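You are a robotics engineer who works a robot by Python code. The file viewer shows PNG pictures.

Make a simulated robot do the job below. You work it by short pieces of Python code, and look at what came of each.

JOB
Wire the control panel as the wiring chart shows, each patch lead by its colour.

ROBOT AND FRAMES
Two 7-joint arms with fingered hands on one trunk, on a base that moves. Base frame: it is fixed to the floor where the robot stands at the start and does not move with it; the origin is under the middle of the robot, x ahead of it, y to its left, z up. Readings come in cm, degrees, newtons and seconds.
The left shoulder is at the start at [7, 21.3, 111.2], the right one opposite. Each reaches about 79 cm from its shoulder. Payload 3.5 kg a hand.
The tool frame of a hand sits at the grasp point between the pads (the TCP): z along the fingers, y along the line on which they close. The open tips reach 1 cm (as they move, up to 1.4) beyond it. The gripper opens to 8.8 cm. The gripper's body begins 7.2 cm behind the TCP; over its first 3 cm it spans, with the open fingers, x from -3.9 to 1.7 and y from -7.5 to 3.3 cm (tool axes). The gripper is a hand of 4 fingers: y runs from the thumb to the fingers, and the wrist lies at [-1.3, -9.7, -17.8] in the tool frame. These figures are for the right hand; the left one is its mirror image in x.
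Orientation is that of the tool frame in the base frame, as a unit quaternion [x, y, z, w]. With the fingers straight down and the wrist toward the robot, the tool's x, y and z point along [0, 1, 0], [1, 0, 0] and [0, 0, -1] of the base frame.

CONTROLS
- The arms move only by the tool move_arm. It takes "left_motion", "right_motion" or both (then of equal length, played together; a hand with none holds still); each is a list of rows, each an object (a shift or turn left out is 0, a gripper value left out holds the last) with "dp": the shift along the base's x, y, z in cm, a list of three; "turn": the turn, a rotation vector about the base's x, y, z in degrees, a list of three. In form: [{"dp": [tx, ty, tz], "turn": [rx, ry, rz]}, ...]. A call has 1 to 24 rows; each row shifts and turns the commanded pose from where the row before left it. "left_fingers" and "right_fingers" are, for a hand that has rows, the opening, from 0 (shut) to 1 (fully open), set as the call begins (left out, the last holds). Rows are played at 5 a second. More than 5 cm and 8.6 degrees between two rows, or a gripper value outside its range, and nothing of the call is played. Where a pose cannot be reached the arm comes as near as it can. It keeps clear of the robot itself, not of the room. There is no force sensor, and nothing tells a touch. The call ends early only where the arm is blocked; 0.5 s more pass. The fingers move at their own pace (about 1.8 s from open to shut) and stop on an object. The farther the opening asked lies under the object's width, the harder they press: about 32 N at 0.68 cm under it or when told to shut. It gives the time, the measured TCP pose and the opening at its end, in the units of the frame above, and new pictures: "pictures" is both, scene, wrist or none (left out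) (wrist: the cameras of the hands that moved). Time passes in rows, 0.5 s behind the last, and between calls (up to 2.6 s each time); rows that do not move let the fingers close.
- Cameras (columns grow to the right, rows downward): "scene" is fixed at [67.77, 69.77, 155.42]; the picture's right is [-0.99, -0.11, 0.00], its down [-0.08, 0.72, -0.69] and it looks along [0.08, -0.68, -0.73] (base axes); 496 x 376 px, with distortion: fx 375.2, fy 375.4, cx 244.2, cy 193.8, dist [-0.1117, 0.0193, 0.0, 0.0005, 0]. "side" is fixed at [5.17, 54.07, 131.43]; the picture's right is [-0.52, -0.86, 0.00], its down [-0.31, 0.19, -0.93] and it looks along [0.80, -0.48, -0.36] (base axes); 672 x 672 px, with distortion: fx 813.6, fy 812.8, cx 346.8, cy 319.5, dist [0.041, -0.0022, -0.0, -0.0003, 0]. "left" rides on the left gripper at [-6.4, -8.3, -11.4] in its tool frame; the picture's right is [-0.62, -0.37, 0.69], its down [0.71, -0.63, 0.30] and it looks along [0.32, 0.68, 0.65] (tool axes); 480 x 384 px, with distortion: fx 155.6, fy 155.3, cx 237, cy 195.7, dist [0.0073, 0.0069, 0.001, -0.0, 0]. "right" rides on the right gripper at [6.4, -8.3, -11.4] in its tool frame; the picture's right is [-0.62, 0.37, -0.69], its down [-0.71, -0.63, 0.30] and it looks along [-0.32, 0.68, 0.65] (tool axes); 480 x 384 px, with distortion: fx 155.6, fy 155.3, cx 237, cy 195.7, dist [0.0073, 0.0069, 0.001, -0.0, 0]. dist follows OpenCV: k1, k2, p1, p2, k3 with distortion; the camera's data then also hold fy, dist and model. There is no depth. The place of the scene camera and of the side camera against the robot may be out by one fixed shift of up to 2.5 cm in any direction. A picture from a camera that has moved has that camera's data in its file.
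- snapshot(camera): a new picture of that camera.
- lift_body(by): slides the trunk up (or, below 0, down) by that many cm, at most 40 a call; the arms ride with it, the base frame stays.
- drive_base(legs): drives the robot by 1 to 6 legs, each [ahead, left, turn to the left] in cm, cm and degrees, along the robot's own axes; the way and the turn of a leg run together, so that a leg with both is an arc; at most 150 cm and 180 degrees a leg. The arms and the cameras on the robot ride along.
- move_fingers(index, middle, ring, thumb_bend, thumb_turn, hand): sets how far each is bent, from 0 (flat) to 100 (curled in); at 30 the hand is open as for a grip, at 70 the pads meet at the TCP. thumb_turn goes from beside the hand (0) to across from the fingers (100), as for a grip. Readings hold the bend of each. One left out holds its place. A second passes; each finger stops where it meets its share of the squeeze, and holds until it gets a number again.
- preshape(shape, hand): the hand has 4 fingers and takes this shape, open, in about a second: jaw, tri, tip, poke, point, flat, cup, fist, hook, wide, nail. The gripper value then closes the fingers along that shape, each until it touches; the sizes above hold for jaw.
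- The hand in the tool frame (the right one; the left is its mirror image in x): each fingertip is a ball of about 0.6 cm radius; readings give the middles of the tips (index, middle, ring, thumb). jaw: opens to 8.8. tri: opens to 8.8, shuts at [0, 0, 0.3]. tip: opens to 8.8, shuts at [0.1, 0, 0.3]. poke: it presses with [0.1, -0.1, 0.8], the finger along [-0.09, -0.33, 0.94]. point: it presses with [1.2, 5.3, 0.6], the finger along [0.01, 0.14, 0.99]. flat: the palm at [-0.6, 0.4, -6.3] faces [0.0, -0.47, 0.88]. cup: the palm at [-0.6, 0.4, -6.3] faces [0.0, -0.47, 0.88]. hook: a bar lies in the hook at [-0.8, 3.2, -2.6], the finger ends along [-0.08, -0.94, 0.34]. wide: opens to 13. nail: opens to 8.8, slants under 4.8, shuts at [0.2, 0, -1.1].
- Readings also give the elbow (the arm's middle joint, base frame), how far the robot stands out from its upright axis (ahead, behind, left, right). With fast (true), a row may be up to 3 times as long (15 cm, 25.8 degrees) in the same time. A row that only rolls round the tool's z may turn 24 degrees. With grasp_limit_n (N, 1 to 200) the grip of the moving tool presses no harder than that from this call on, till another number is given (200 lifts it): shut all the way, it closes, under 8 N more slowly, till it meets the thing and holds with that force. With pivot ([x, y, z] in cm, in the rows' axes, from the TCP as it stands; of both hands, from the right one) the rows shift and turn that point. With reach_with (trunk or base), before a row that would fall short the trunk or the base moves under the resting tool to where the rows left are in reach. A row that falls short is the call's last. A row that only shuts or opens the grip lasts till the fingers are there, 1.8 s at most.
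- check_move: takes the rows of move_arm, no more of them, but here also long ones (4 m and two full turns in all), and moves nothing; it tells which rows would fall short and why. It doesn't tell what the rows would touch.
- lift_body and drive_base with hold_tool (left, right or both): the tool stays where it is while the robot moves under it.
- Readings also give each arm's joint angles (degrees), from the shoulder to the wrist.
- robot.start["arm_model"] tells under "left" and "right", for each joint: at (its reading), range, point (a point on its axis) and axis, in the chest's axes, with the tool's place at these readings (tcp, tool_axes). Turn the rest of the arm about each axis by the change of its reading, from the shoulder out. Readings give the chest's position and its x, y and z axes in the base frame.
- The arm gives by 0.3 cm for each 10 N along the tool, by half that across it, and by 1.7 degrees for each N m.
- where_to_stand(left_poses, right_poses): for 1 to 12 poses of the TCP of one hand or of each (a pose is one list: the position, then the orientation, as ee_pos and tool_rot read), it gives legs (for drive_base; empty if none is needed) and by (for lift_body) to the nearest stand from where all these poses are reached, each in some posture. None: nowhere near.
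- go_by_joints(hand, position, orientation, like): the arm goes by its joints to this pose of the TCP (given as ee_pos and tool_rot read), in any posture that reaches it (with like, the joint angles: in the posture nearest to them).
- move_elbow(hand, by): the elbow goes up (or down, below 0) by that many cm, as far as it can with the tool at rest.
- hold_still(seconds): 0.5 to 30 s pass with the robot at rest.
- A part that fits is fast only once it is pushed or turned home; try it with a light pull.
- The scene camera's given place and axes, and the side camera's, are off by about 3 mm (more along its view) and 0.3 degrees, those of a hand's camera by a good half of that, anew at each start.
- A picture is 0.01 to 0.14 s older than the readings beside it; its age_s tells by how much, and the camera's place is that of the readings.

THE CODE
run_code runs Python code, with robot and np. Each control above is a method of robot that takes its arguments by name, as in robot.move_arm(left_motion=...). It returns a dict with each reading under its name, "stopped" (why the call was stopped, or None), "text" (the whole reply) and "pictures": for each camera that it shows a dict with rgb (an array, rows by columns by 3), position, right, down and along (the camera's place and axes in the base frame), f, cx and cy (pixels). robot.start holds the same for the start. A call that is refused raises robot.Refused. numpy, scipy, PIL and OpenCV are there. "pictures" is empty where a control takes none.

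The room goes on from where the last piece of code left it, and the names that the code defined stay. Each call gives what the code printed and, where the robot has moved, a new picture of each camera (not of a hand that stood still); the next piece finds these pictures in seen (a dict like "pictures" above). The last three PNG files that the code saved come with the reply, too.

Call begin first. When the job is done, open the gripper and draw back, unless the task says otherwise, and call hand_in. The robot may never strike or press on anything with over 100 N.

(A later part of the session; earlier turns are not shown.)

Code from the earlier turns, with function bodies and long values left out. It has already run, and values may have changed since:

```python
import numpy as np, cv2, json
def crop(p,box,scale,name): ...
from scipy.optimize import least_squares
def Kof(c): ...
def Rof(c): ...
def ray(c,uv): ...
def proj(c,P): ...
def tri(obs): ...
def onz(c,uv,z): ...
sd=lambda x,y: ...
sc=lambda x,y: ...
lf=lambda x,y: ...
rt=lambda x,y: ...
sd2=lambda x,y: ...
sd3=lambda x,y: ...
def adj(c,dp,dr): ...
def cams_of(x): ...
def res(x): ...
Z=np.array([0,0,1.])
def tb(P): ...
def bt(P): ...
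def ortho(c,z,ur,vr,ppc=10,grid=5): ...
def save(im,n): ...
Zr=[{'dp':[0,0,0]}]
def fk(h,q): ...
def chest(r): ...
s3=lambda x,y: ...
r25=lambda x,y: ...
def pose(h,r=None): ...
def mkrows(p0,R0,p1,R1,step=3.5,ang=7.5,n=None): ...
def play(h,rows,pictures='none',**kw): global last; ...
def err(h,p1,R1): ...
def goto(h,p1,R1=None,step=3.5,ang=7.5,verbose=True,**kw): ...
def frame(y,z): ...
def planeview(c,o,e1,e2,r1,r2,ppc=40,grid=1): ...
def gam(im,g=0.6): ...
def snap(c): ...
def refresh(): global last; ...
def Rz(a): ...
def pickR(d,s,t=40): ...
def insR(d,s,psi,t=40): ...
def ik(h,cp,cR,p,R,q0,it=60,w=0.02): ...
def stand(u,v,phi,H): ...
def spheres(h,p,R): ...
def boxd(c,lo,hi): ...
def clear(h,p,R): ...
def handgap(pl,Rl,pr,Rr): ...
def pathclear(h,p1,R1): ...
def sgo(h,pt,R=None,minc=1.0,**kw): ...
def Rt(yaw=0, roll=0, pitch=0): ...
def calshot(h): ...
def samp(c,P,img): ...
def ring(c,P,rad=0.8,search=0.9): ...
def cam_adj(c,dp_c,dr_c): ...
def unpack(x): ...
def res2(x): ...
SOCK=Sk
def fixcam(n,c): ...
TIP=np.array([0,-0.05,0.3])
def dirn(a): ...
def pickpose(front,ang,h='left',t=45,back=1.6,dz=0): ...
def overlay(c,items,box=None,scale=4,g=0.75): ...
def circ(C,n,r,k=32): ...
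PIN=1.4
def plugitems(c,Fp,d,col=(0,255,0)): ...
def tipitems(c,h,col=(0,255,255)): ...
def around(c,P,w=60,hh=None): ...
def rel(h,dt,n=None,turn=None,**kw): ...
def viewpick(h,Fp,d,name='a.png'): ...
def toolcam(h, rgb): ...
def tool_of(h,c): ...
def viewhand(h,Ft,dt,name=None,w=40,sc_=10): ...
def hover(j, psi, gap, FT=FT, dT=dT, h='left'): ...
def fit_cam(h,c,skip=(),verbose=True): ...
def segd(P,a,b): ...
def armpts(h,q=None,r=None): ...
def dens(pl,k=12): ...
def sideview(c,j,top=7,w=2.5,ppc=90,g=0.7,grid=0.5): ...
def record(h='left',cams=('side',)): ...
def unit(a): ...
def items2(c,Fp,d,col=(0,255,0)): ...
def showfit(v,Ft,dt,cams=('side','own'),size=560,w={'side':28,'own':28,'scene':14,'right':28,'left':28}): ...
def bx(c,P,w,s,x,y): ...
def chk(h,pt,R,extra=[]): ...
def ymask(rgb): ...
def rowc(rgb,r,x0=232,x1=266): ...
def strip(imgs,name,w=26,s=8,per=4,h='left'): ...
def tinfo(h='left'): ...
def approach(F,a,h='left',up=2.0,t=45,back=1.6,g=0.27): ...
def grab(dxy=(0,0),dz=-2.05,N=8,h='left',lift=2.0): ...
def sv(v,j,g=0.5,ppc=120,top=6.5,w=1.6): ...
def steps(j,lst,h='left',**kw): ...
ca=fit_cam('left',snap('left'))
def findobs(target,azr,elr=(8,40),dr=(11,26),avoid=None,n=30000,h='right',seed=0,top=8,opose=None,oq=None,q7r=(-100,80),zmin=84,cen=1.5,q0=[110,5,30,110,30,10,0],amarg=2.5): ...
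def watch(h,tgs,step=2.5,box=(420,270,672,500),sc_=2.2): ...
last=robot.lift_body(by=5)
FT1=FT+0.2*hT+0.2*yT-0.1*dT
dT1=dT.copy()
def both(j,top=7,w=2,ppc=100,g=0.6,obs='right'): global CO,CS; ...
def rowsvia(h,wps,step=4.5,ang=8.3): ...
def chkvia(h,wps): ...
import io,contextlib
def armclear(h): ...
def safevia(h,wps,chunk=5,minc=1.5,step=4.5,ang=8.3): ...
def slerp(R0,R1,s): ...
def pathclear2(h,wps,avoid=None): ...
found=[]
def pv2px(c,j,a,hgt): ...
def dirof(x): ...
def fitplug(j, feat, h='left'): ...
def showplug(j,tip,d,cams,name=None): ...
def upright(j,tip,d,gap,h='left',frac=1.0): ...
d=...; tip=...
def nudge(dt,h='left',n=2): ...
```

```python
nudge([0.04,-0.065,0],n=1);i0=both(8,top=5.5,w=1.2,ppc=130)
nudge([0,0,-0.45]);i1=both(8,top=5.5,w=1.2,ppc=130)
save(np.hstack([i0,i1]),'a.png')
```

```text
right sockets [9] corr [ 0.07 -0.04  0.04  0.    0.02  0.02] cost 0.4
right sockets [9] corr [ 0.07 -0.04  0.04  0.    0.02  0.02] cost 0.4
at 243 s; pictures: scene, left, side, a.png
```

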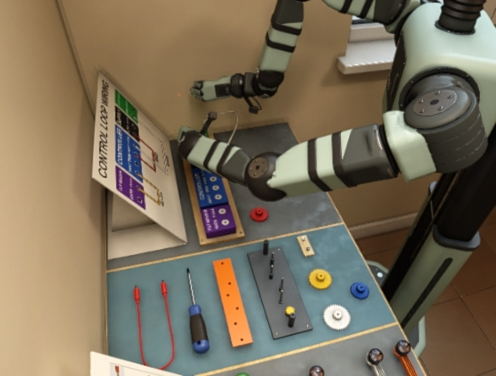

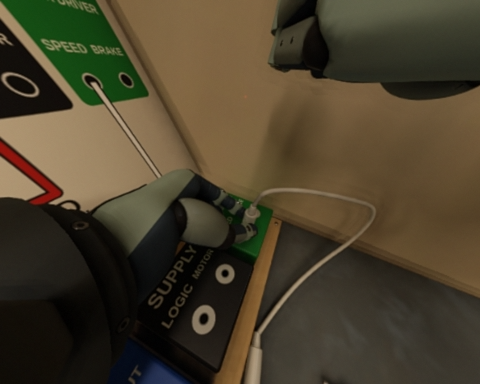

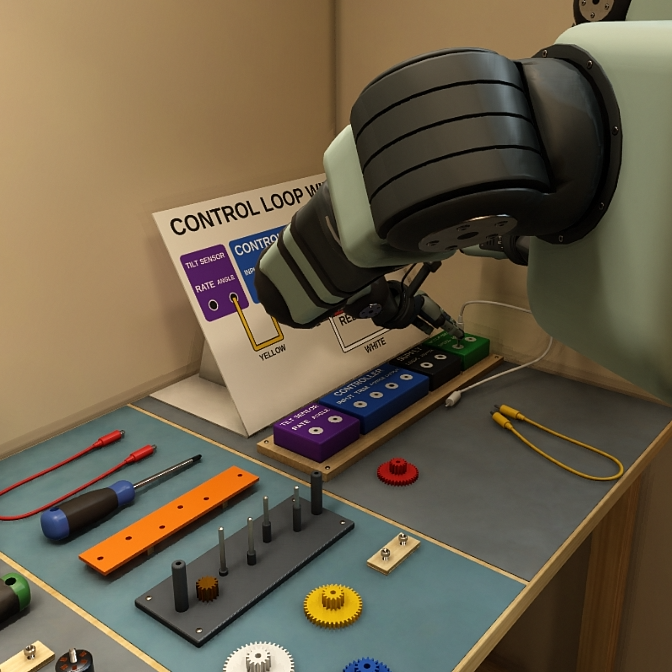

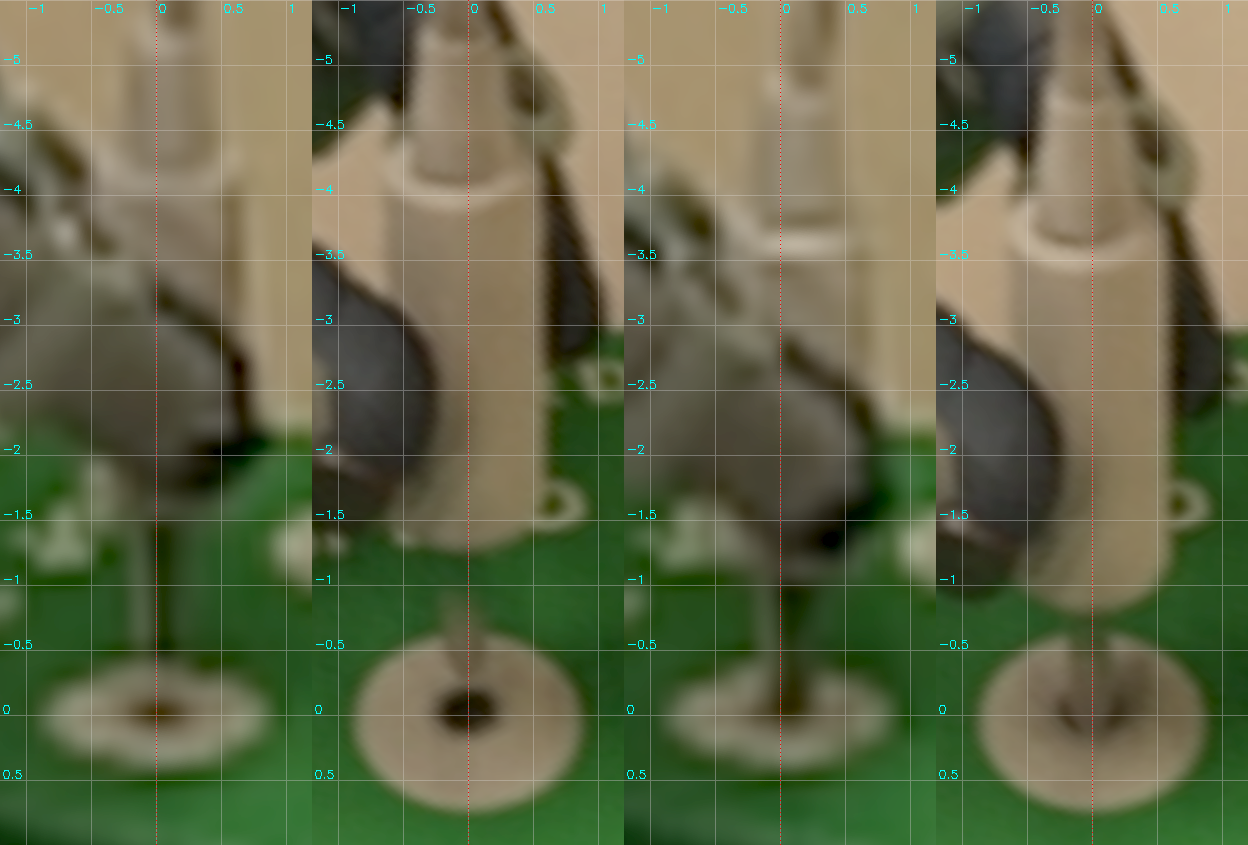

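```python
def push(j,lst,h='left',obs='right',**kw):
    ims=[]
    for dz in lst:
        dt=[0,0,dz] if np.isscalar(dz) else dz
        play(h,[{'dp':(bt(dt)/2).tolist()}]*2+Zr,**kw)
        with contextlib.redirect_stdout(io.StringIO()): ims.append(both(j,top=5.2,w=1.1,ppc=115,obs=obs))
        print(dz,tb(pose(h)[0]),tinfo(h))
    save(np.hstack(ims),'a.png')
push(8,[-0.3,-0.3])
```

```text
-0.3 [ 77.2  -47.95  86.45] (243.3, 0.51, [-0.08, 1.2, 0.39], [0.11, -0.88, 0.29])
-0.3 [ 77.15 -47.94  86.29] (244.4, 0.32, [-0.08, 1.2, 0.39], [-0.04, -0.7, 0.31])
at 244 s; pictures: scene, left, side, a.png
```

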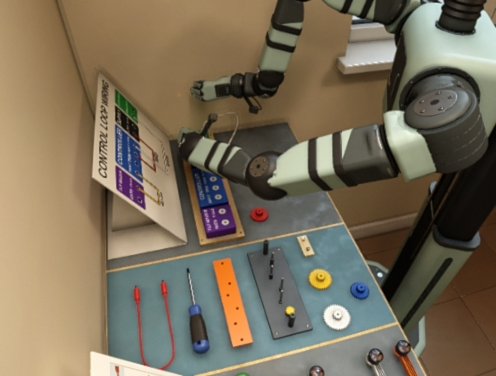

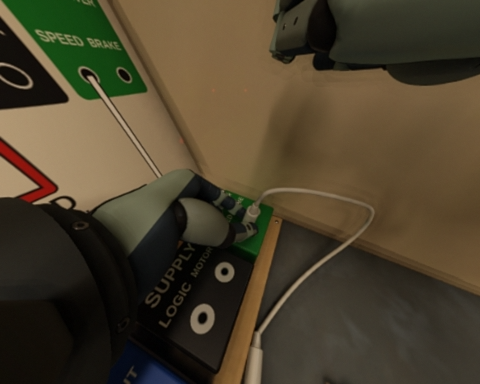

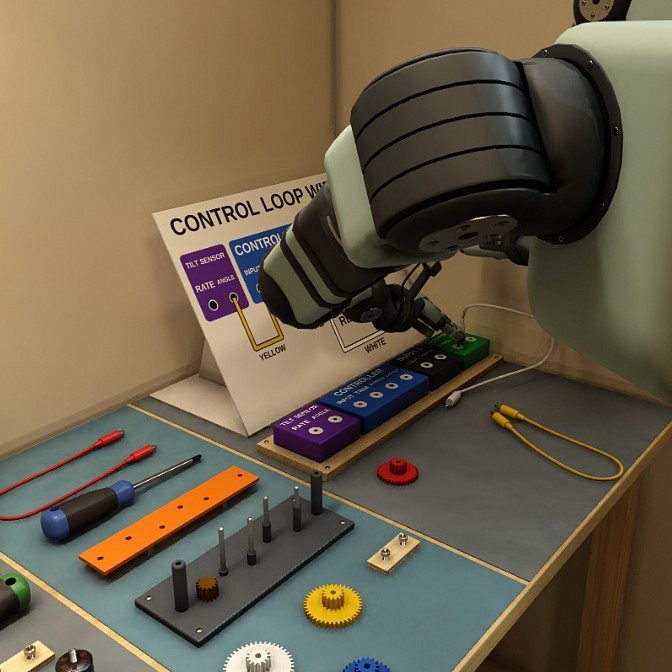

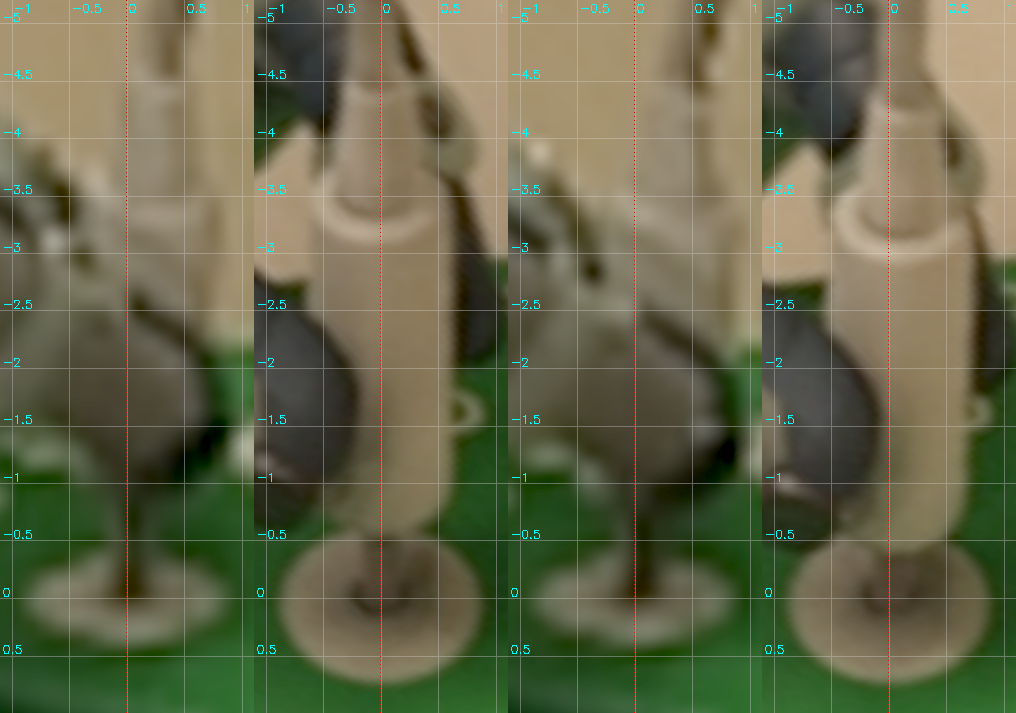

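```python
push(8,[[0.22,0.03,0],[0.03,0,-0.25]])
```

```text
[0.22, 0.03, 0] [ 77.33 -47.81  86.27] (245.1, 0.4, [-0.21, 1.17, 0.42], [-0.04, -0.7, 0.31])
[0.03, 0, -0.25] [ 77.44 -47.83  86.  ] (245.9, 0.42, [-0.21, 1.17, 0.42], [-0.04, -0.7, 0.31])
at 246 s; pictures: scene, left, side, a.png
```

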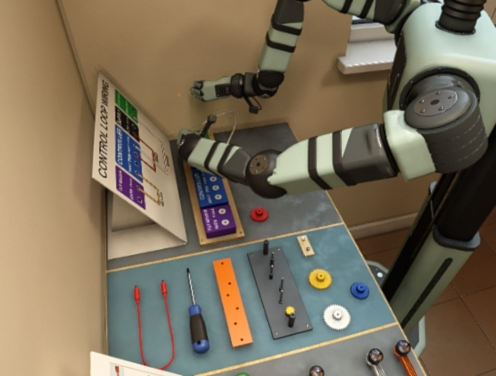

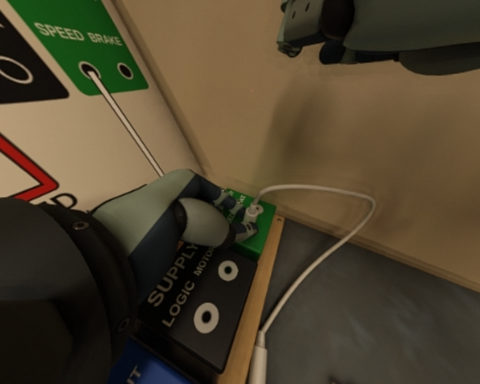

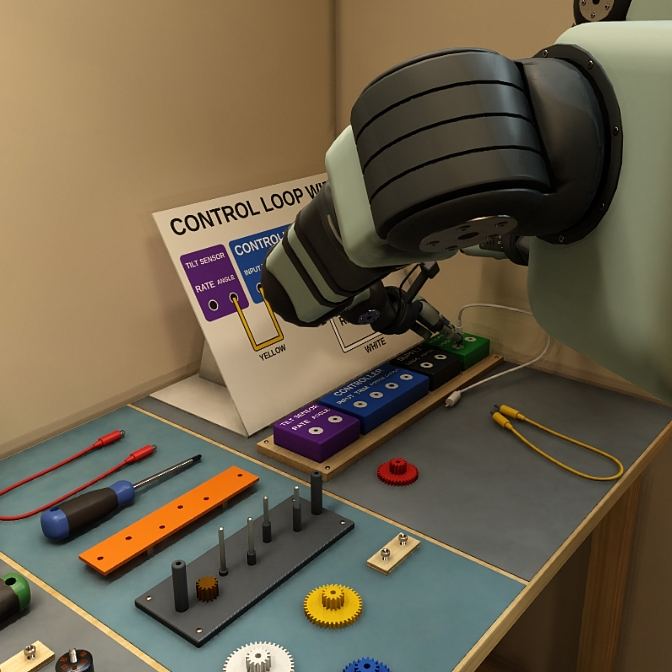

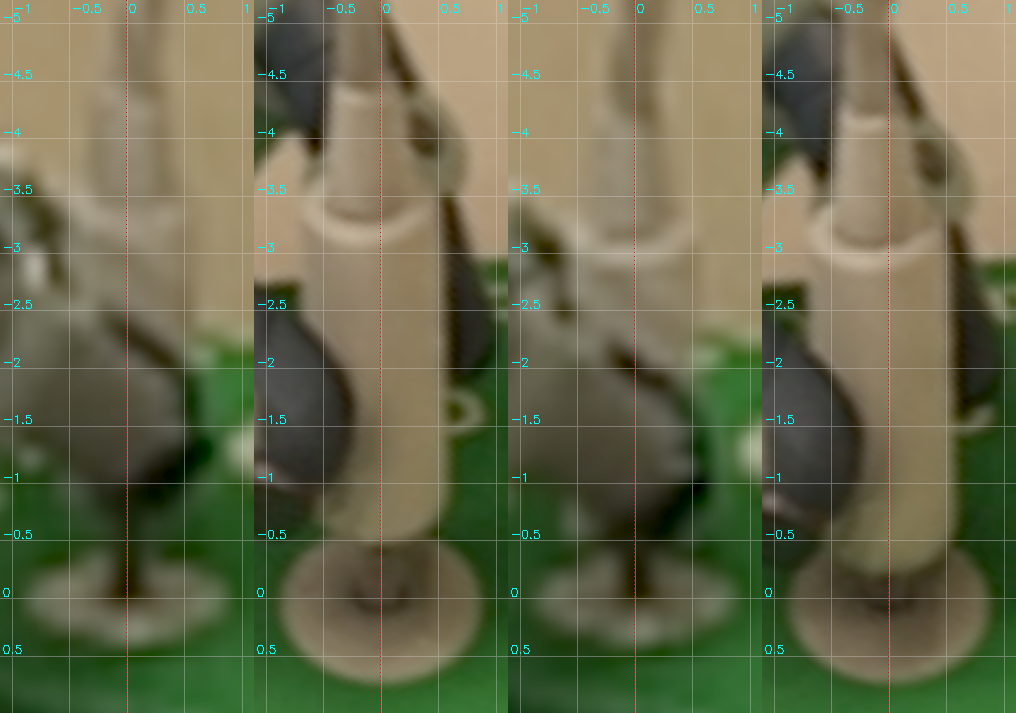

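```python
push(8,[[0,-0.05,-0.3],[0,0,-0.3],[0,0,-0.2]])
```

```text
[0, -0.05, -0.3] [ 77.56 -47.72  85.77] (247.0, 0.43, [-0.21, 1.17, 0.42], [-0.12, -0.71, 0.25])
[0, 0, -0.3] [ 77.45 -47.85  85.62] (248.4, 0.56, [-0.16, 1.09, 0.35], [-0.04, -0.69, 0.16])
[0, 0, -0.2] [ 77.5  -48.03  85.51] (249.2, 0.58, [-0.16, 1.09, 0.35], [-0.04, -0.69, 0.16])
at 249 s; pictures: scene, left, side, a.png
```

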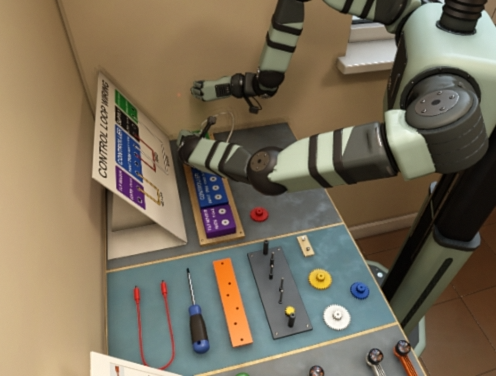

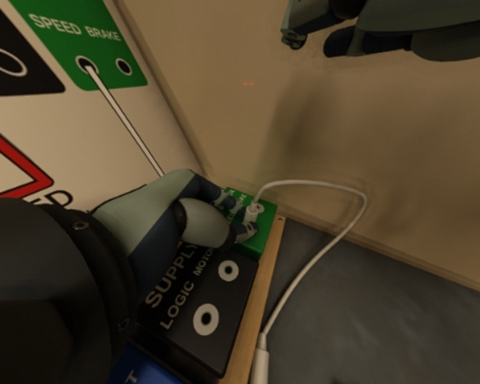

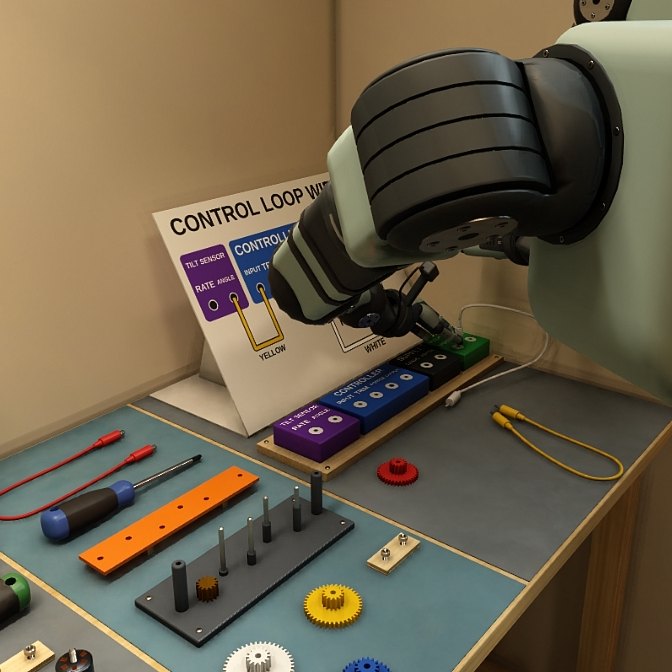

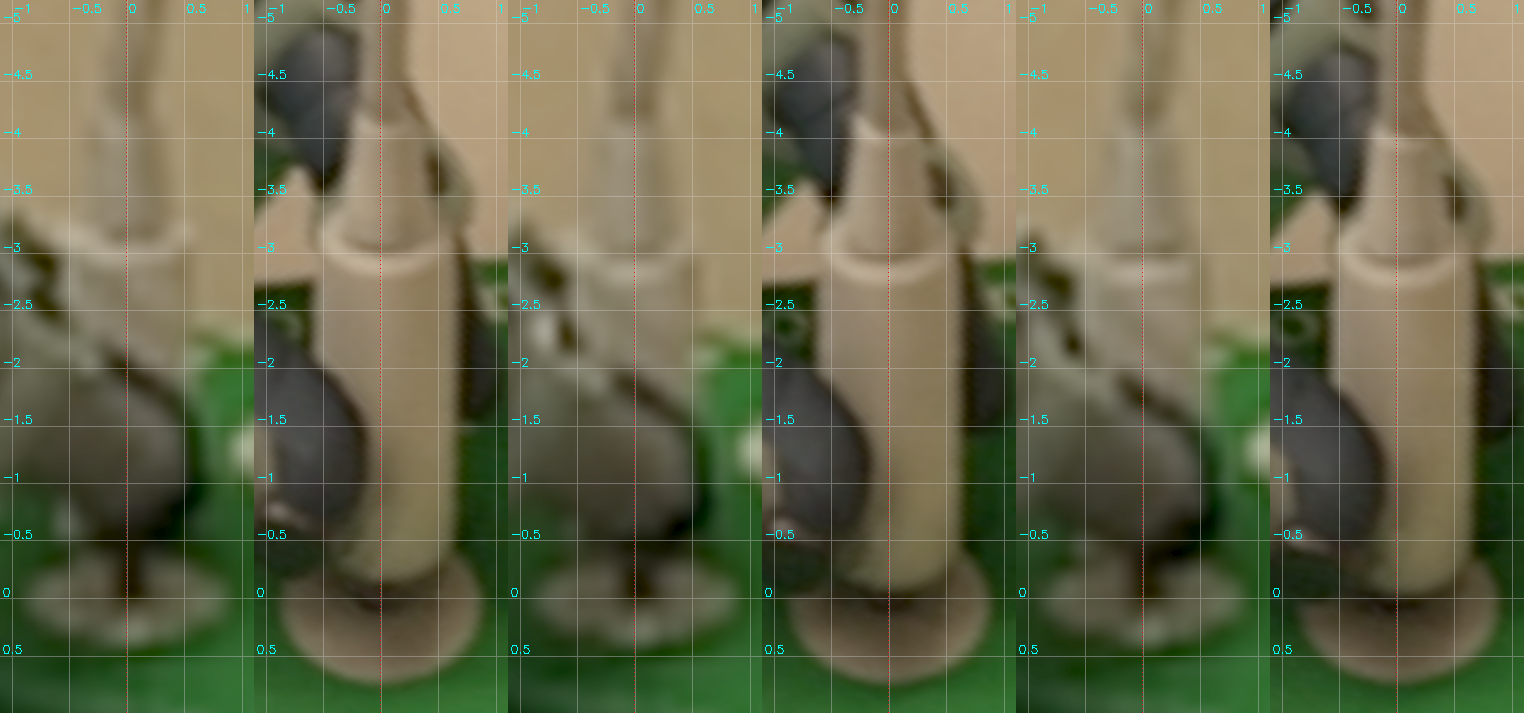

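```python
save(np.hstack([gam(planeview(c,SOCK[8],unit(np.cross(unit((SOCK[8]-c['position'])*[1,1,0]),Z)),-Z,(-8,2),(-7,2),80,1),0.5) for c in(CS,CO)]),'a.png')
p,R=pose('left');print(clear('left',p,R),last['left_fingertips'],tb(R[:,2]))
c_,r_=spheres('left',p,R);print(np.c_[c_,r_][8:13])
```

```text
{'table': (4.2, 11), 'panel': (0.4, 11), 'wall': (7.4, 5), 'back': (21.3, 16), 'chart': (4.7, 12), 'posts': (21.2, 16)} [[-0.16, 1.09, 0.35], [0.67, -0.21, -4.9], [2.09, -0.34, -5.51], [-0.04, -0.69, 0.16]] [-0.6  -0.56 -0.58]
[[ 79.54 -46.48  86.06   0.7 ]
 [ 81.15 -48.12  85.97   0.7 ]
 [ 80.31 -45.53  85.21   0.8 ]
 [ 81.82 -46.98  85.04   0.8 ]
 [ 84.28 -44.97  87.14   1.3 ]]
at 249 s; pictures: a.png
```

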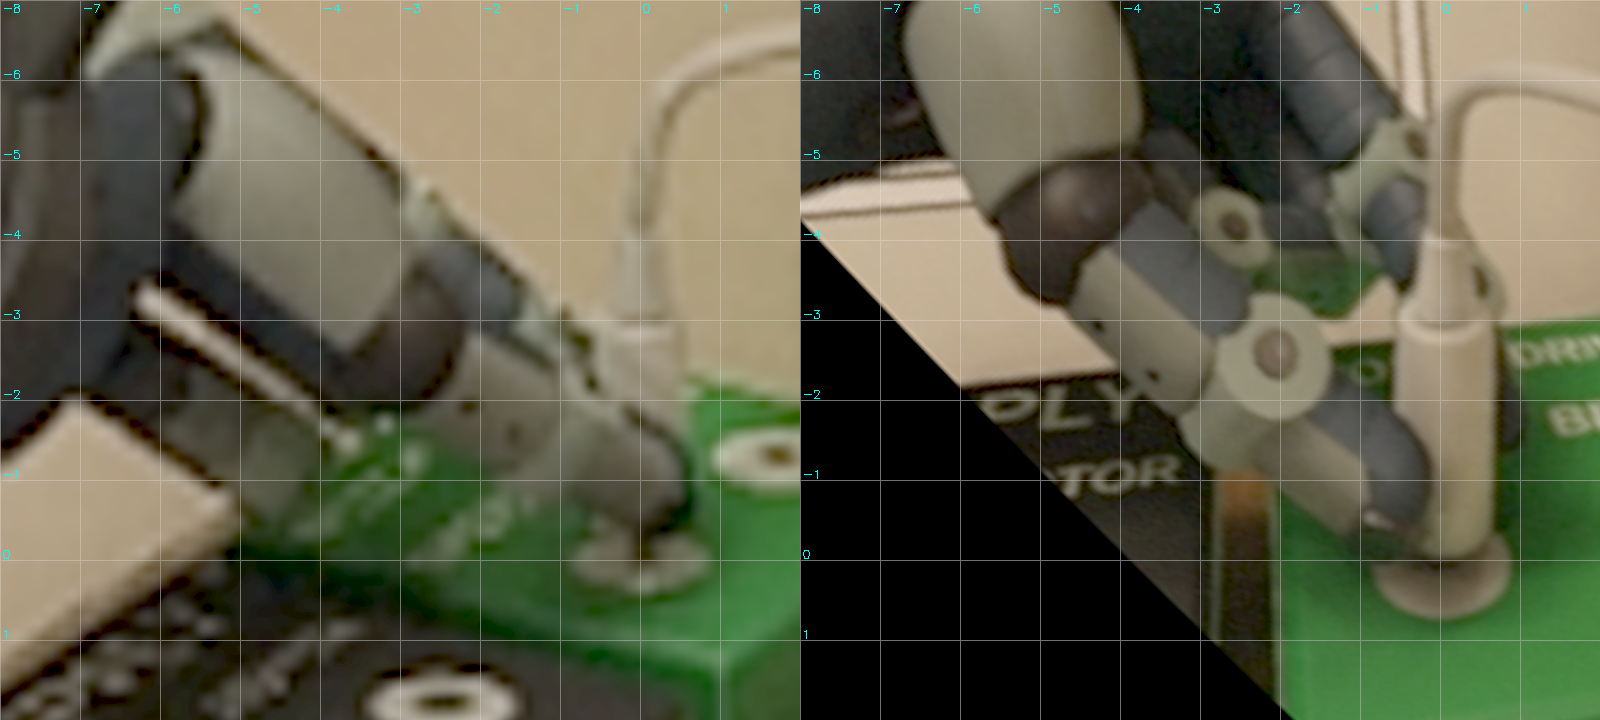

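```python
def dTa(a): return np.array([np.sin(np.radians(a)),0,np.cos(np.radians(a))])
play('left',[{'dp':[0,0,0.4]}]+Zr*2,left_fingers=0.24)
i0=both(8,top=5.2,w=1.6,ppc=100)
d35=dTa(36);F35=TIP+np.array([0,0.1,0])+1.9*d35
ph,Rh=hover(8,45,-0.95,F35,d35);print(ph,clear('left',bt(ph),Rh),pathclear('left',bt(ph),Rh))
if chk('left',ph,Rh):
    sgo('left',ph,Rh,minc=0,ang=5)
v=record();i1=both(8,top=5.2,w=1.6,ppc=100)
print(tb(v['p']+v['R']@F35-SOCK[8]),tinfo())
save(np.hstack([i0,i1]),'a.png');viewhand('left',F35,d35,'b.png',w=30,sc_=10);
```

```text
right sockets [9] corr [ 0.08 -0.03  0.06 -0.    0.03  0.02] cost 0.6
[ 77.39 -48.16  86.48] {'table': (5.6, 0), 'panel': (1.8, 0), 'wall': (7.2, 5), 'back': (23.1, 12), 'chart': (7.1, 12), 'posts': (24.9, 16)} {'table': 4.2, 'panel': 0.4, 'wall': 7.2, 'back': 21.4, 'chart': 4.7, 'posts': 21.3, 'other': np.float64(1.8)}
left at [ 77.27 -48.07  86.4 ] err [ 0.11 -0.09  0.08] [-0.08  0.05 -0.05] q [59.9, 6.0, 108.8, 54.1, 33.1, 11.9, -72.8] elbow [ 70.27  -6.53 108.27] gap 1.85
left sockets [6, 7, 9] corr [ 0.07 -0.08 -0.04  0.02  0.04  0.01] cost 0.9
right sockets [9] corr [ 0.08 -0.03  0.06 -0.    0.03  0.02] cost 0.6
[-0.02  0.19  0.55] (252.2, 1.85, [-0.1, 1.7, 0.38], [-0.01, -1.75, 0.24])
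at 252 s; pictures: scene, left, side, a.png, b.png
```

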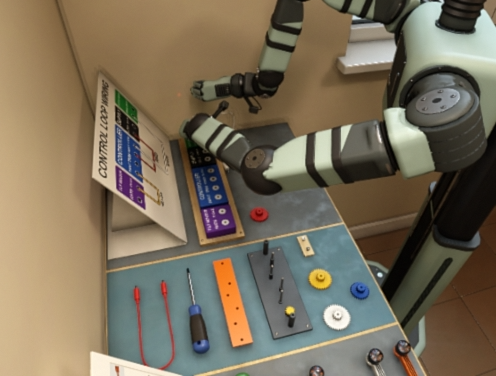

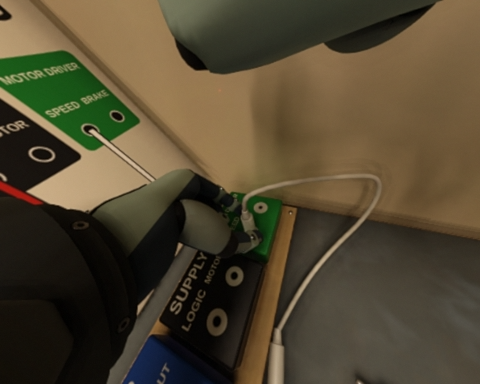

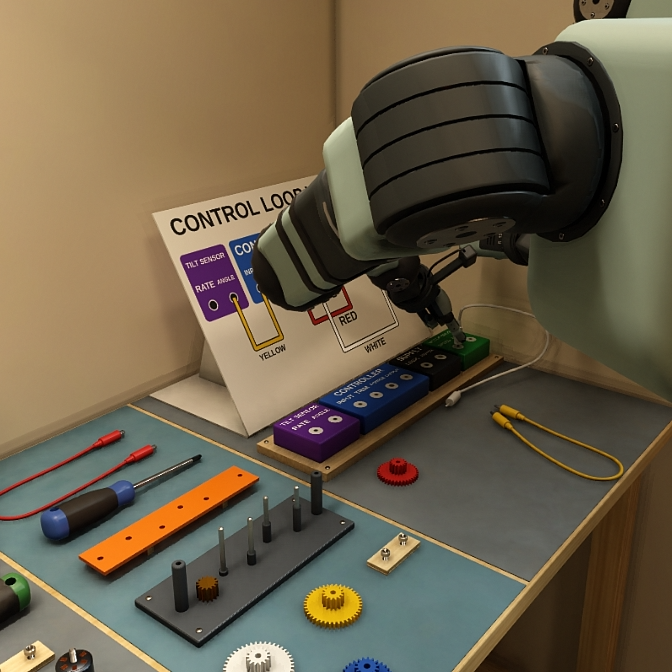

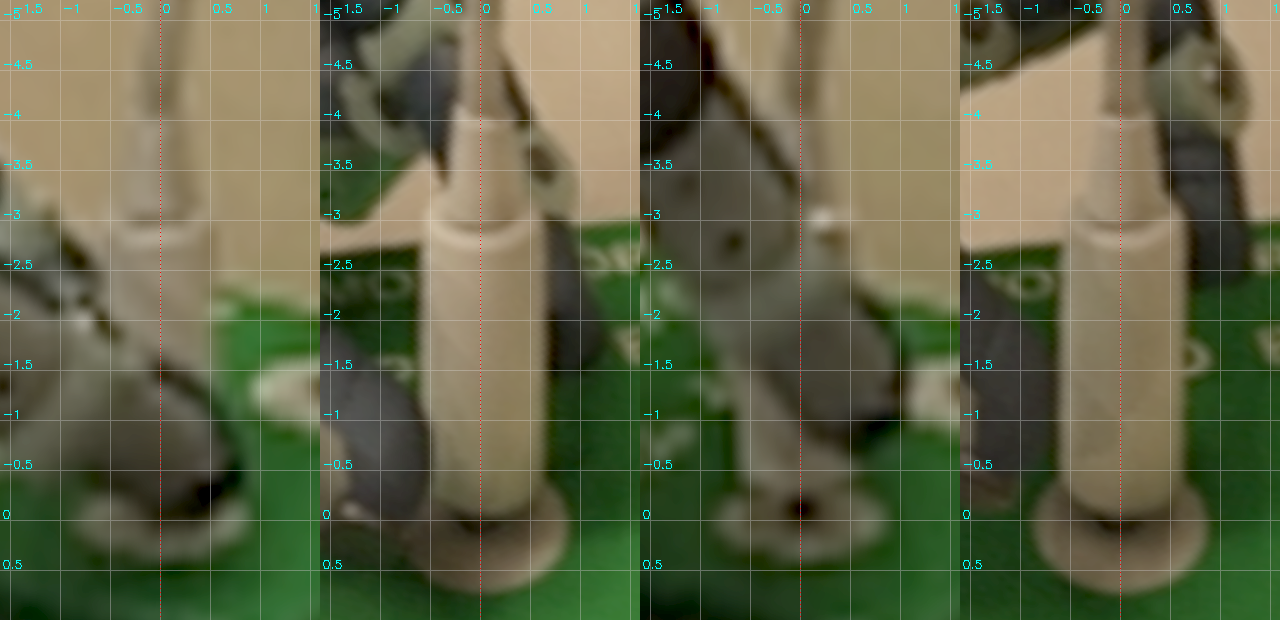

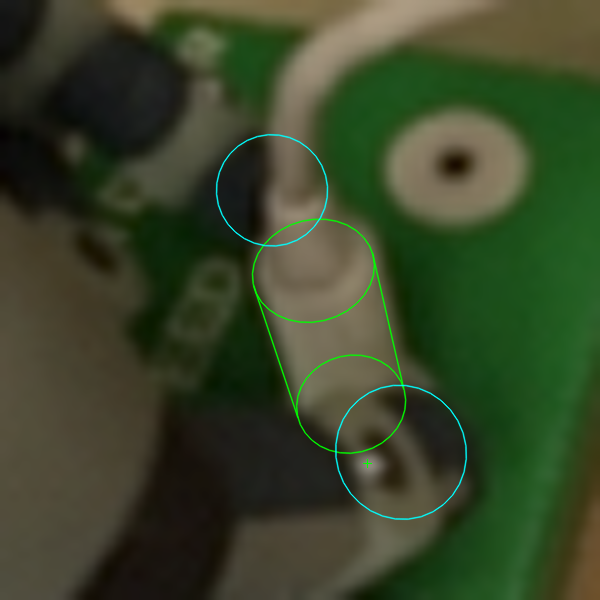

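```python
nudge([0.02,-0.18,-0.1],n=1)
play('left',Zr*5,left_fingers=0,grasp_limit_n=15);print(tinfo())
push(8,[-0.3,-0.3,-0.2])
```

```text
(254.6, 0.26, [-0.13, 0.77, 0.44], [0.05, -1.09, 0.24])
-0.3 [ 77.46 -48.32  86.11] (255.7, 0.35, [-0.13, 0.77, 0.44], [-0.03, -1.16, 0.23])
-0.3 [ 77.29 -48.33  86.25] (256.7, 0.34, [-0.13, 0.77, 0.44], [-0.12, -1.07, 0.18])
-0.2 [ 77.39 -48.47  86.16] (257.7, 0.34, [-0.13, 0.77, 0.44], [-0.13, -1.08, 0.19])
at 258 s; pictures: scene, left, side, a.png
```

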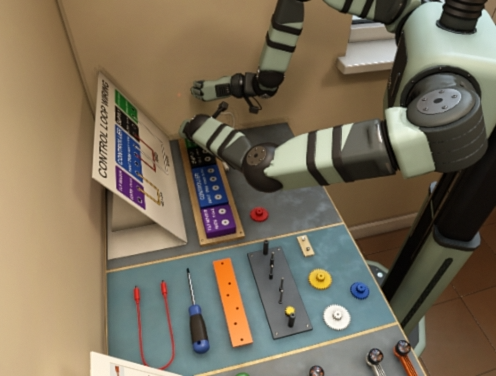

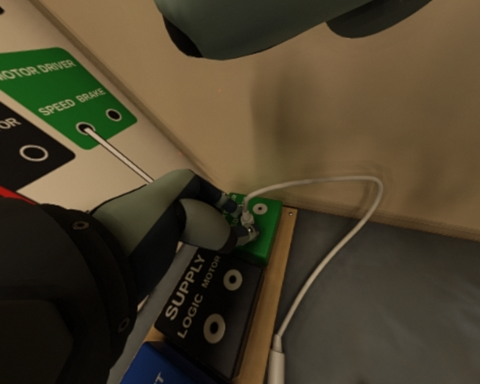

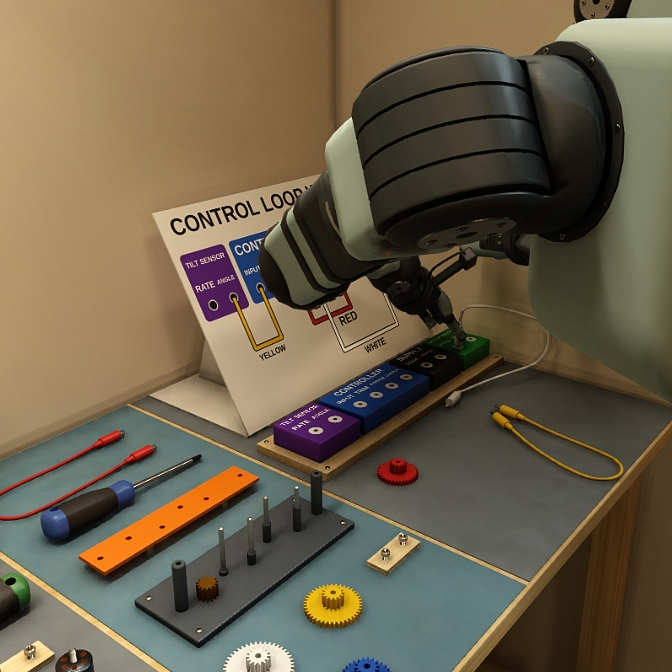

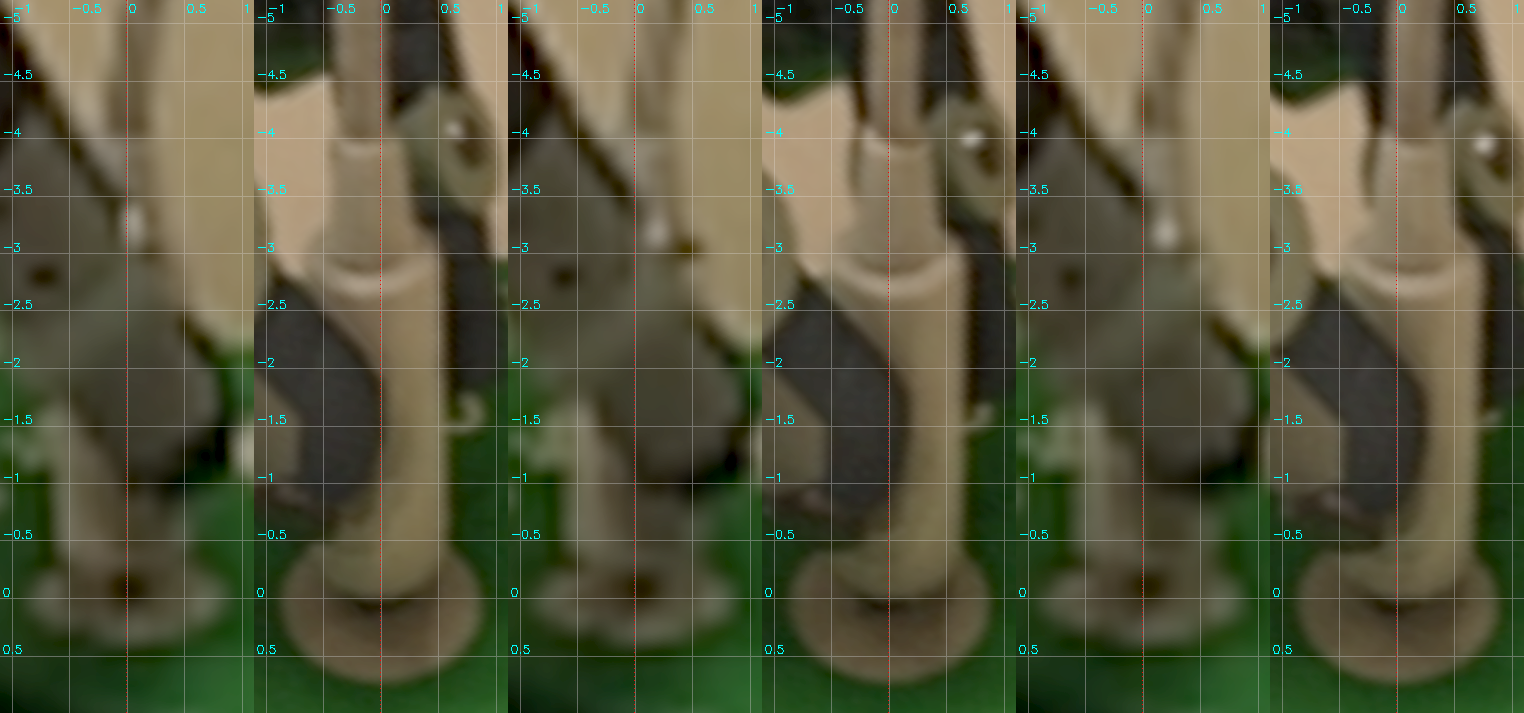

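```python
play('left',[{'dp':bt([0.08,0.1,0]).tolist()}]+Zr*2,left_fingers=0,grasp_limit_n=24);print(tinfo())
push(8,[[0.03,0.04,-0.3],[0.03,0.04,-0.3]])
```

```text
(258.4, 0.25, [-0.07, 0.66, 0.46], [-0.14, -1.05, 0.08])
[0.03, 0.04, -0.3] [ 77.53 -48.47  86.09] (259.1, 0.25, [-0.07, 0.66, 0.46], [-0.19, -1.01, 0.21])
[0.03, 0.04, -0.3] [ 77.38 -48.37  85.62] (259.9, 0.25, [-0.07, 0.66, 0.46], [-0.19, -1.01, 0.21])
at 260 s; pictures: scene, left, side, a.png
```

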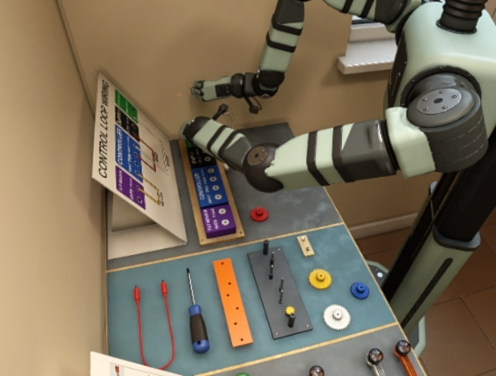

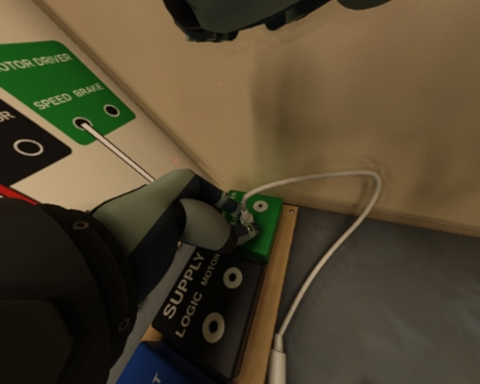

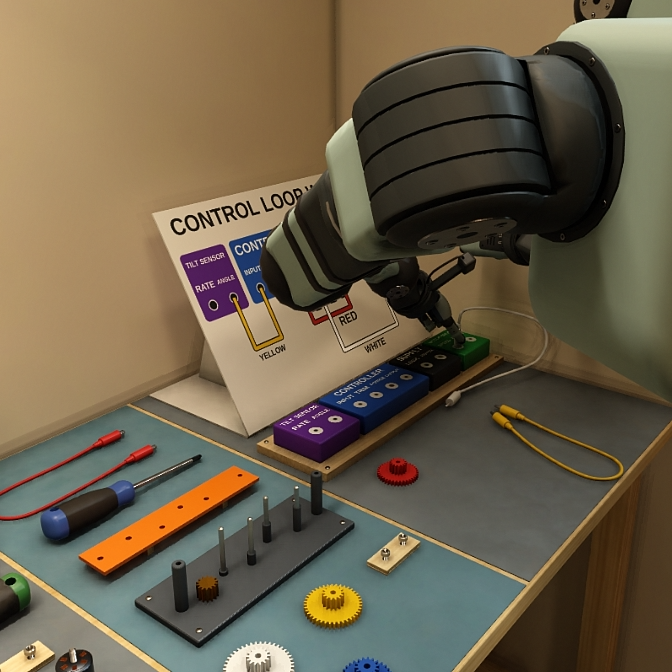

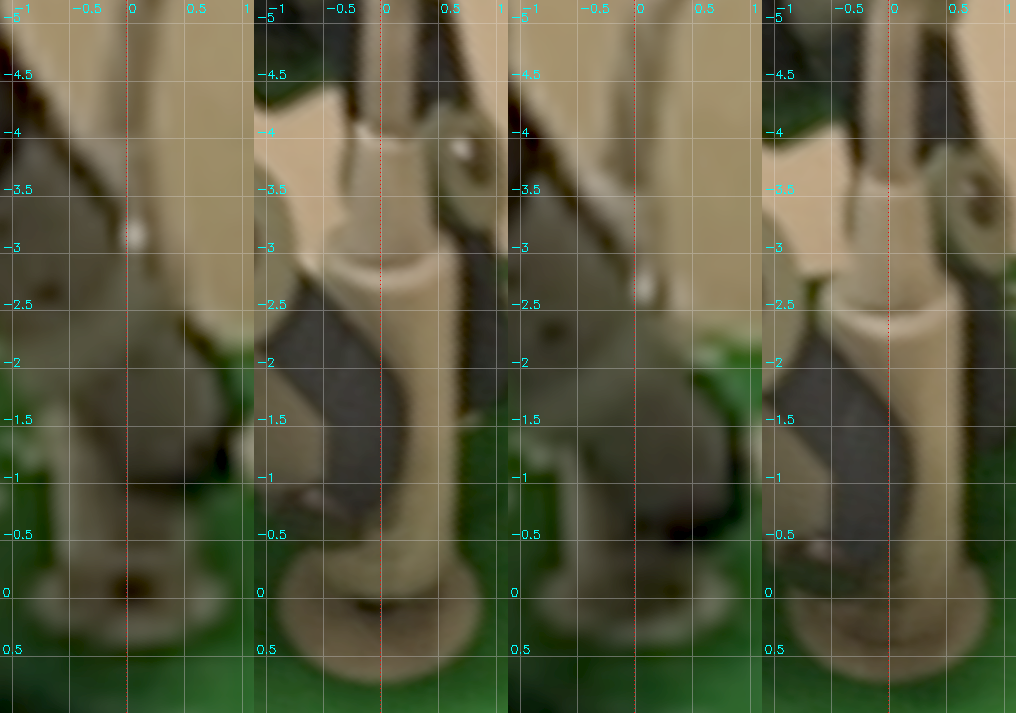

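```python
push(8,[[-0.14,-0.18,1.0],[0,0,0.25]],left_fingers=0,grasp_limit_n=10)
play('left',[{'dp':[0,0,-0.25]}]+Zr*3,left_fingers=0.26)
p,R=pose('left');nudge(tb(-R[:,2]*2.5+Z*1.0),n=3)
save(both(8,top=5.2,w=1.6,ppc=100),'b.png')
```

```text
[-0.14, -0.18, 1.0] [ 77.46 -48.3   85.88] (261.1, 0.42, [-0.09, 0.77, 0.44], [0.02, -1.1, 0.22])
[0, 0, 0.25] [ 77.38 -48.28  85.98] (262.5, 0.3, [-0.04, 0.97, 0.48], [0.02, -1.08, 0.35])
right sockets [9] corr [ 0.06 -0.07  0.02  0.01  0.02  0.02] cost 0.5
at 266 s; pictures: scene, left, side, a.png, b.png
```

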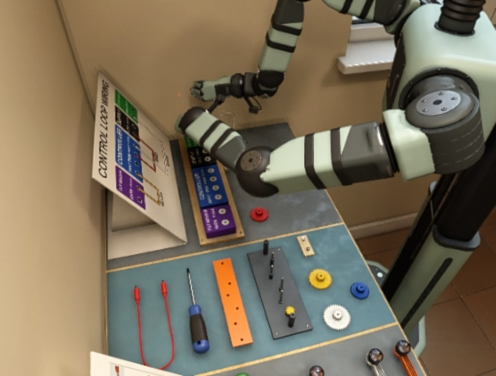

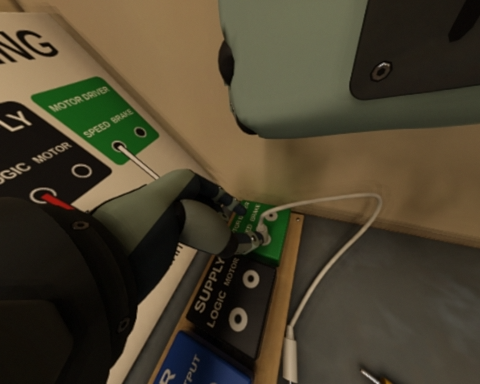

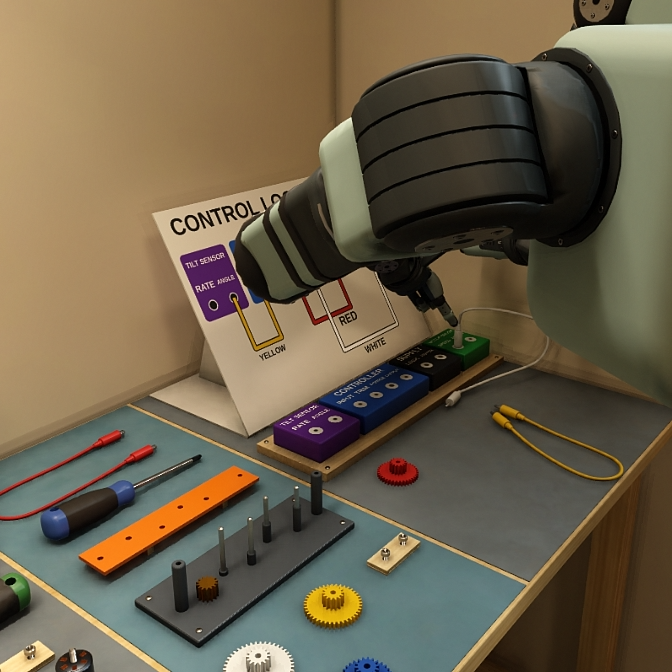

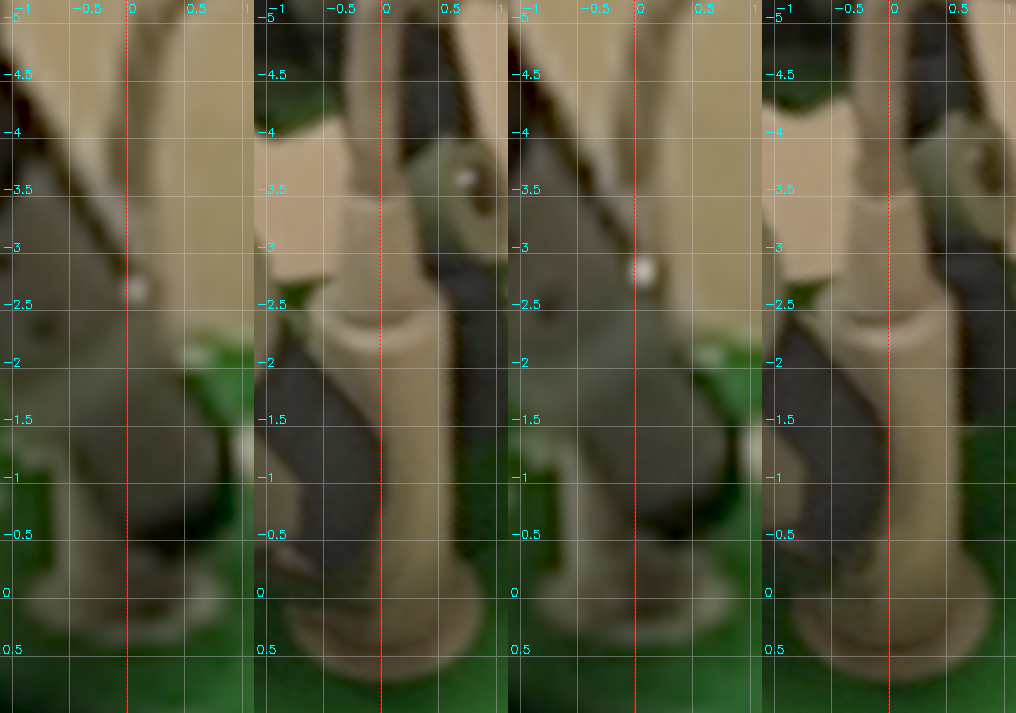

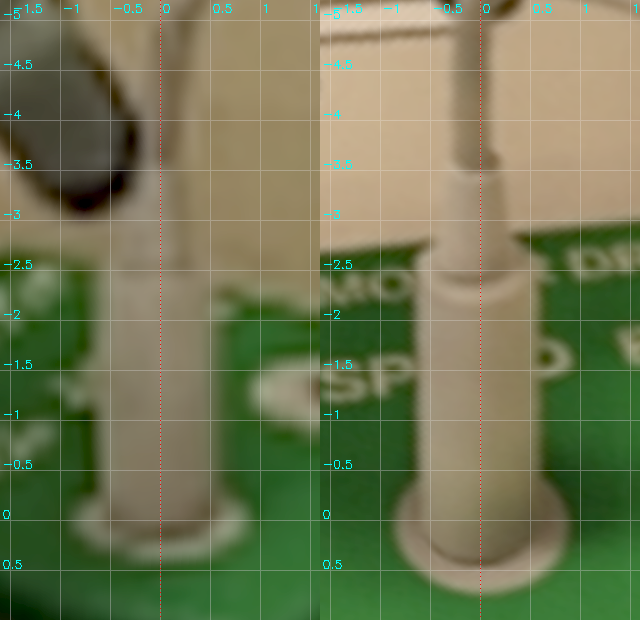

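```python
OBS8=(tb(pose('right')[0]),pose('right')[1])
nudge([1,8,3],n=3)
VIA=([66,-46,108],Rt(-35,-10,-25));PARK=([66,-46,128],Rt(-35,-10,-50))
print(chkvia('right',[VIA,PARK]))
safevia('right',[VIA]);refresh();cr=fit_cam('right',snap('right'),skip=(8,))
safevia('right',[PARK])
sgo('left',[78,-33,93],Rt(-40,-15,0));refresh();ca=fit_cam('left',snap('left'),skip=(8,))
save(np.hstack([ortho(c,80.6,(52,84),(-58,-24),24,2) for c in(ca,cr)]),'a.png')
```

```text
every row is in reach
STOPPED stopped in row 4 (right hand): the arm was blocked; the commanded pose is now the measured one
Traceback (most recent call last):
  File "code72", line 6, in <module>
    safevia('right',[VIA]);refresh();cr=fit_cam('right',snap('right'),skip=(8,))
    ~~~~~~~^^^^^^^^^^^^^^^
  File "code57", line 11, in safevia
    if ac<1.5 or last['stopped']: raise Exception('arm near wall %s %s'%(ac,armpts(h)))
                                  ^^^^^^^^^^^^^^^^^^^^^^^^^^^^^^^^^^^^^^^^^^^^^^^^^^^^^
Exception: arm near wall 0.5 [[ 30.14 -25.38 122.38]
 [ 26.85 -31.28 122.38]
 [ 32.61 -37.8  124.06]
 [ 48.12 -51.5  126.65]
 [ 59.66 -35.92 115.54]
 [ 58.32 -38.31 108.85]
 [ 62.84 -41.23 107.71]]
at 268 s; pictures: scene, right, left, side
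```

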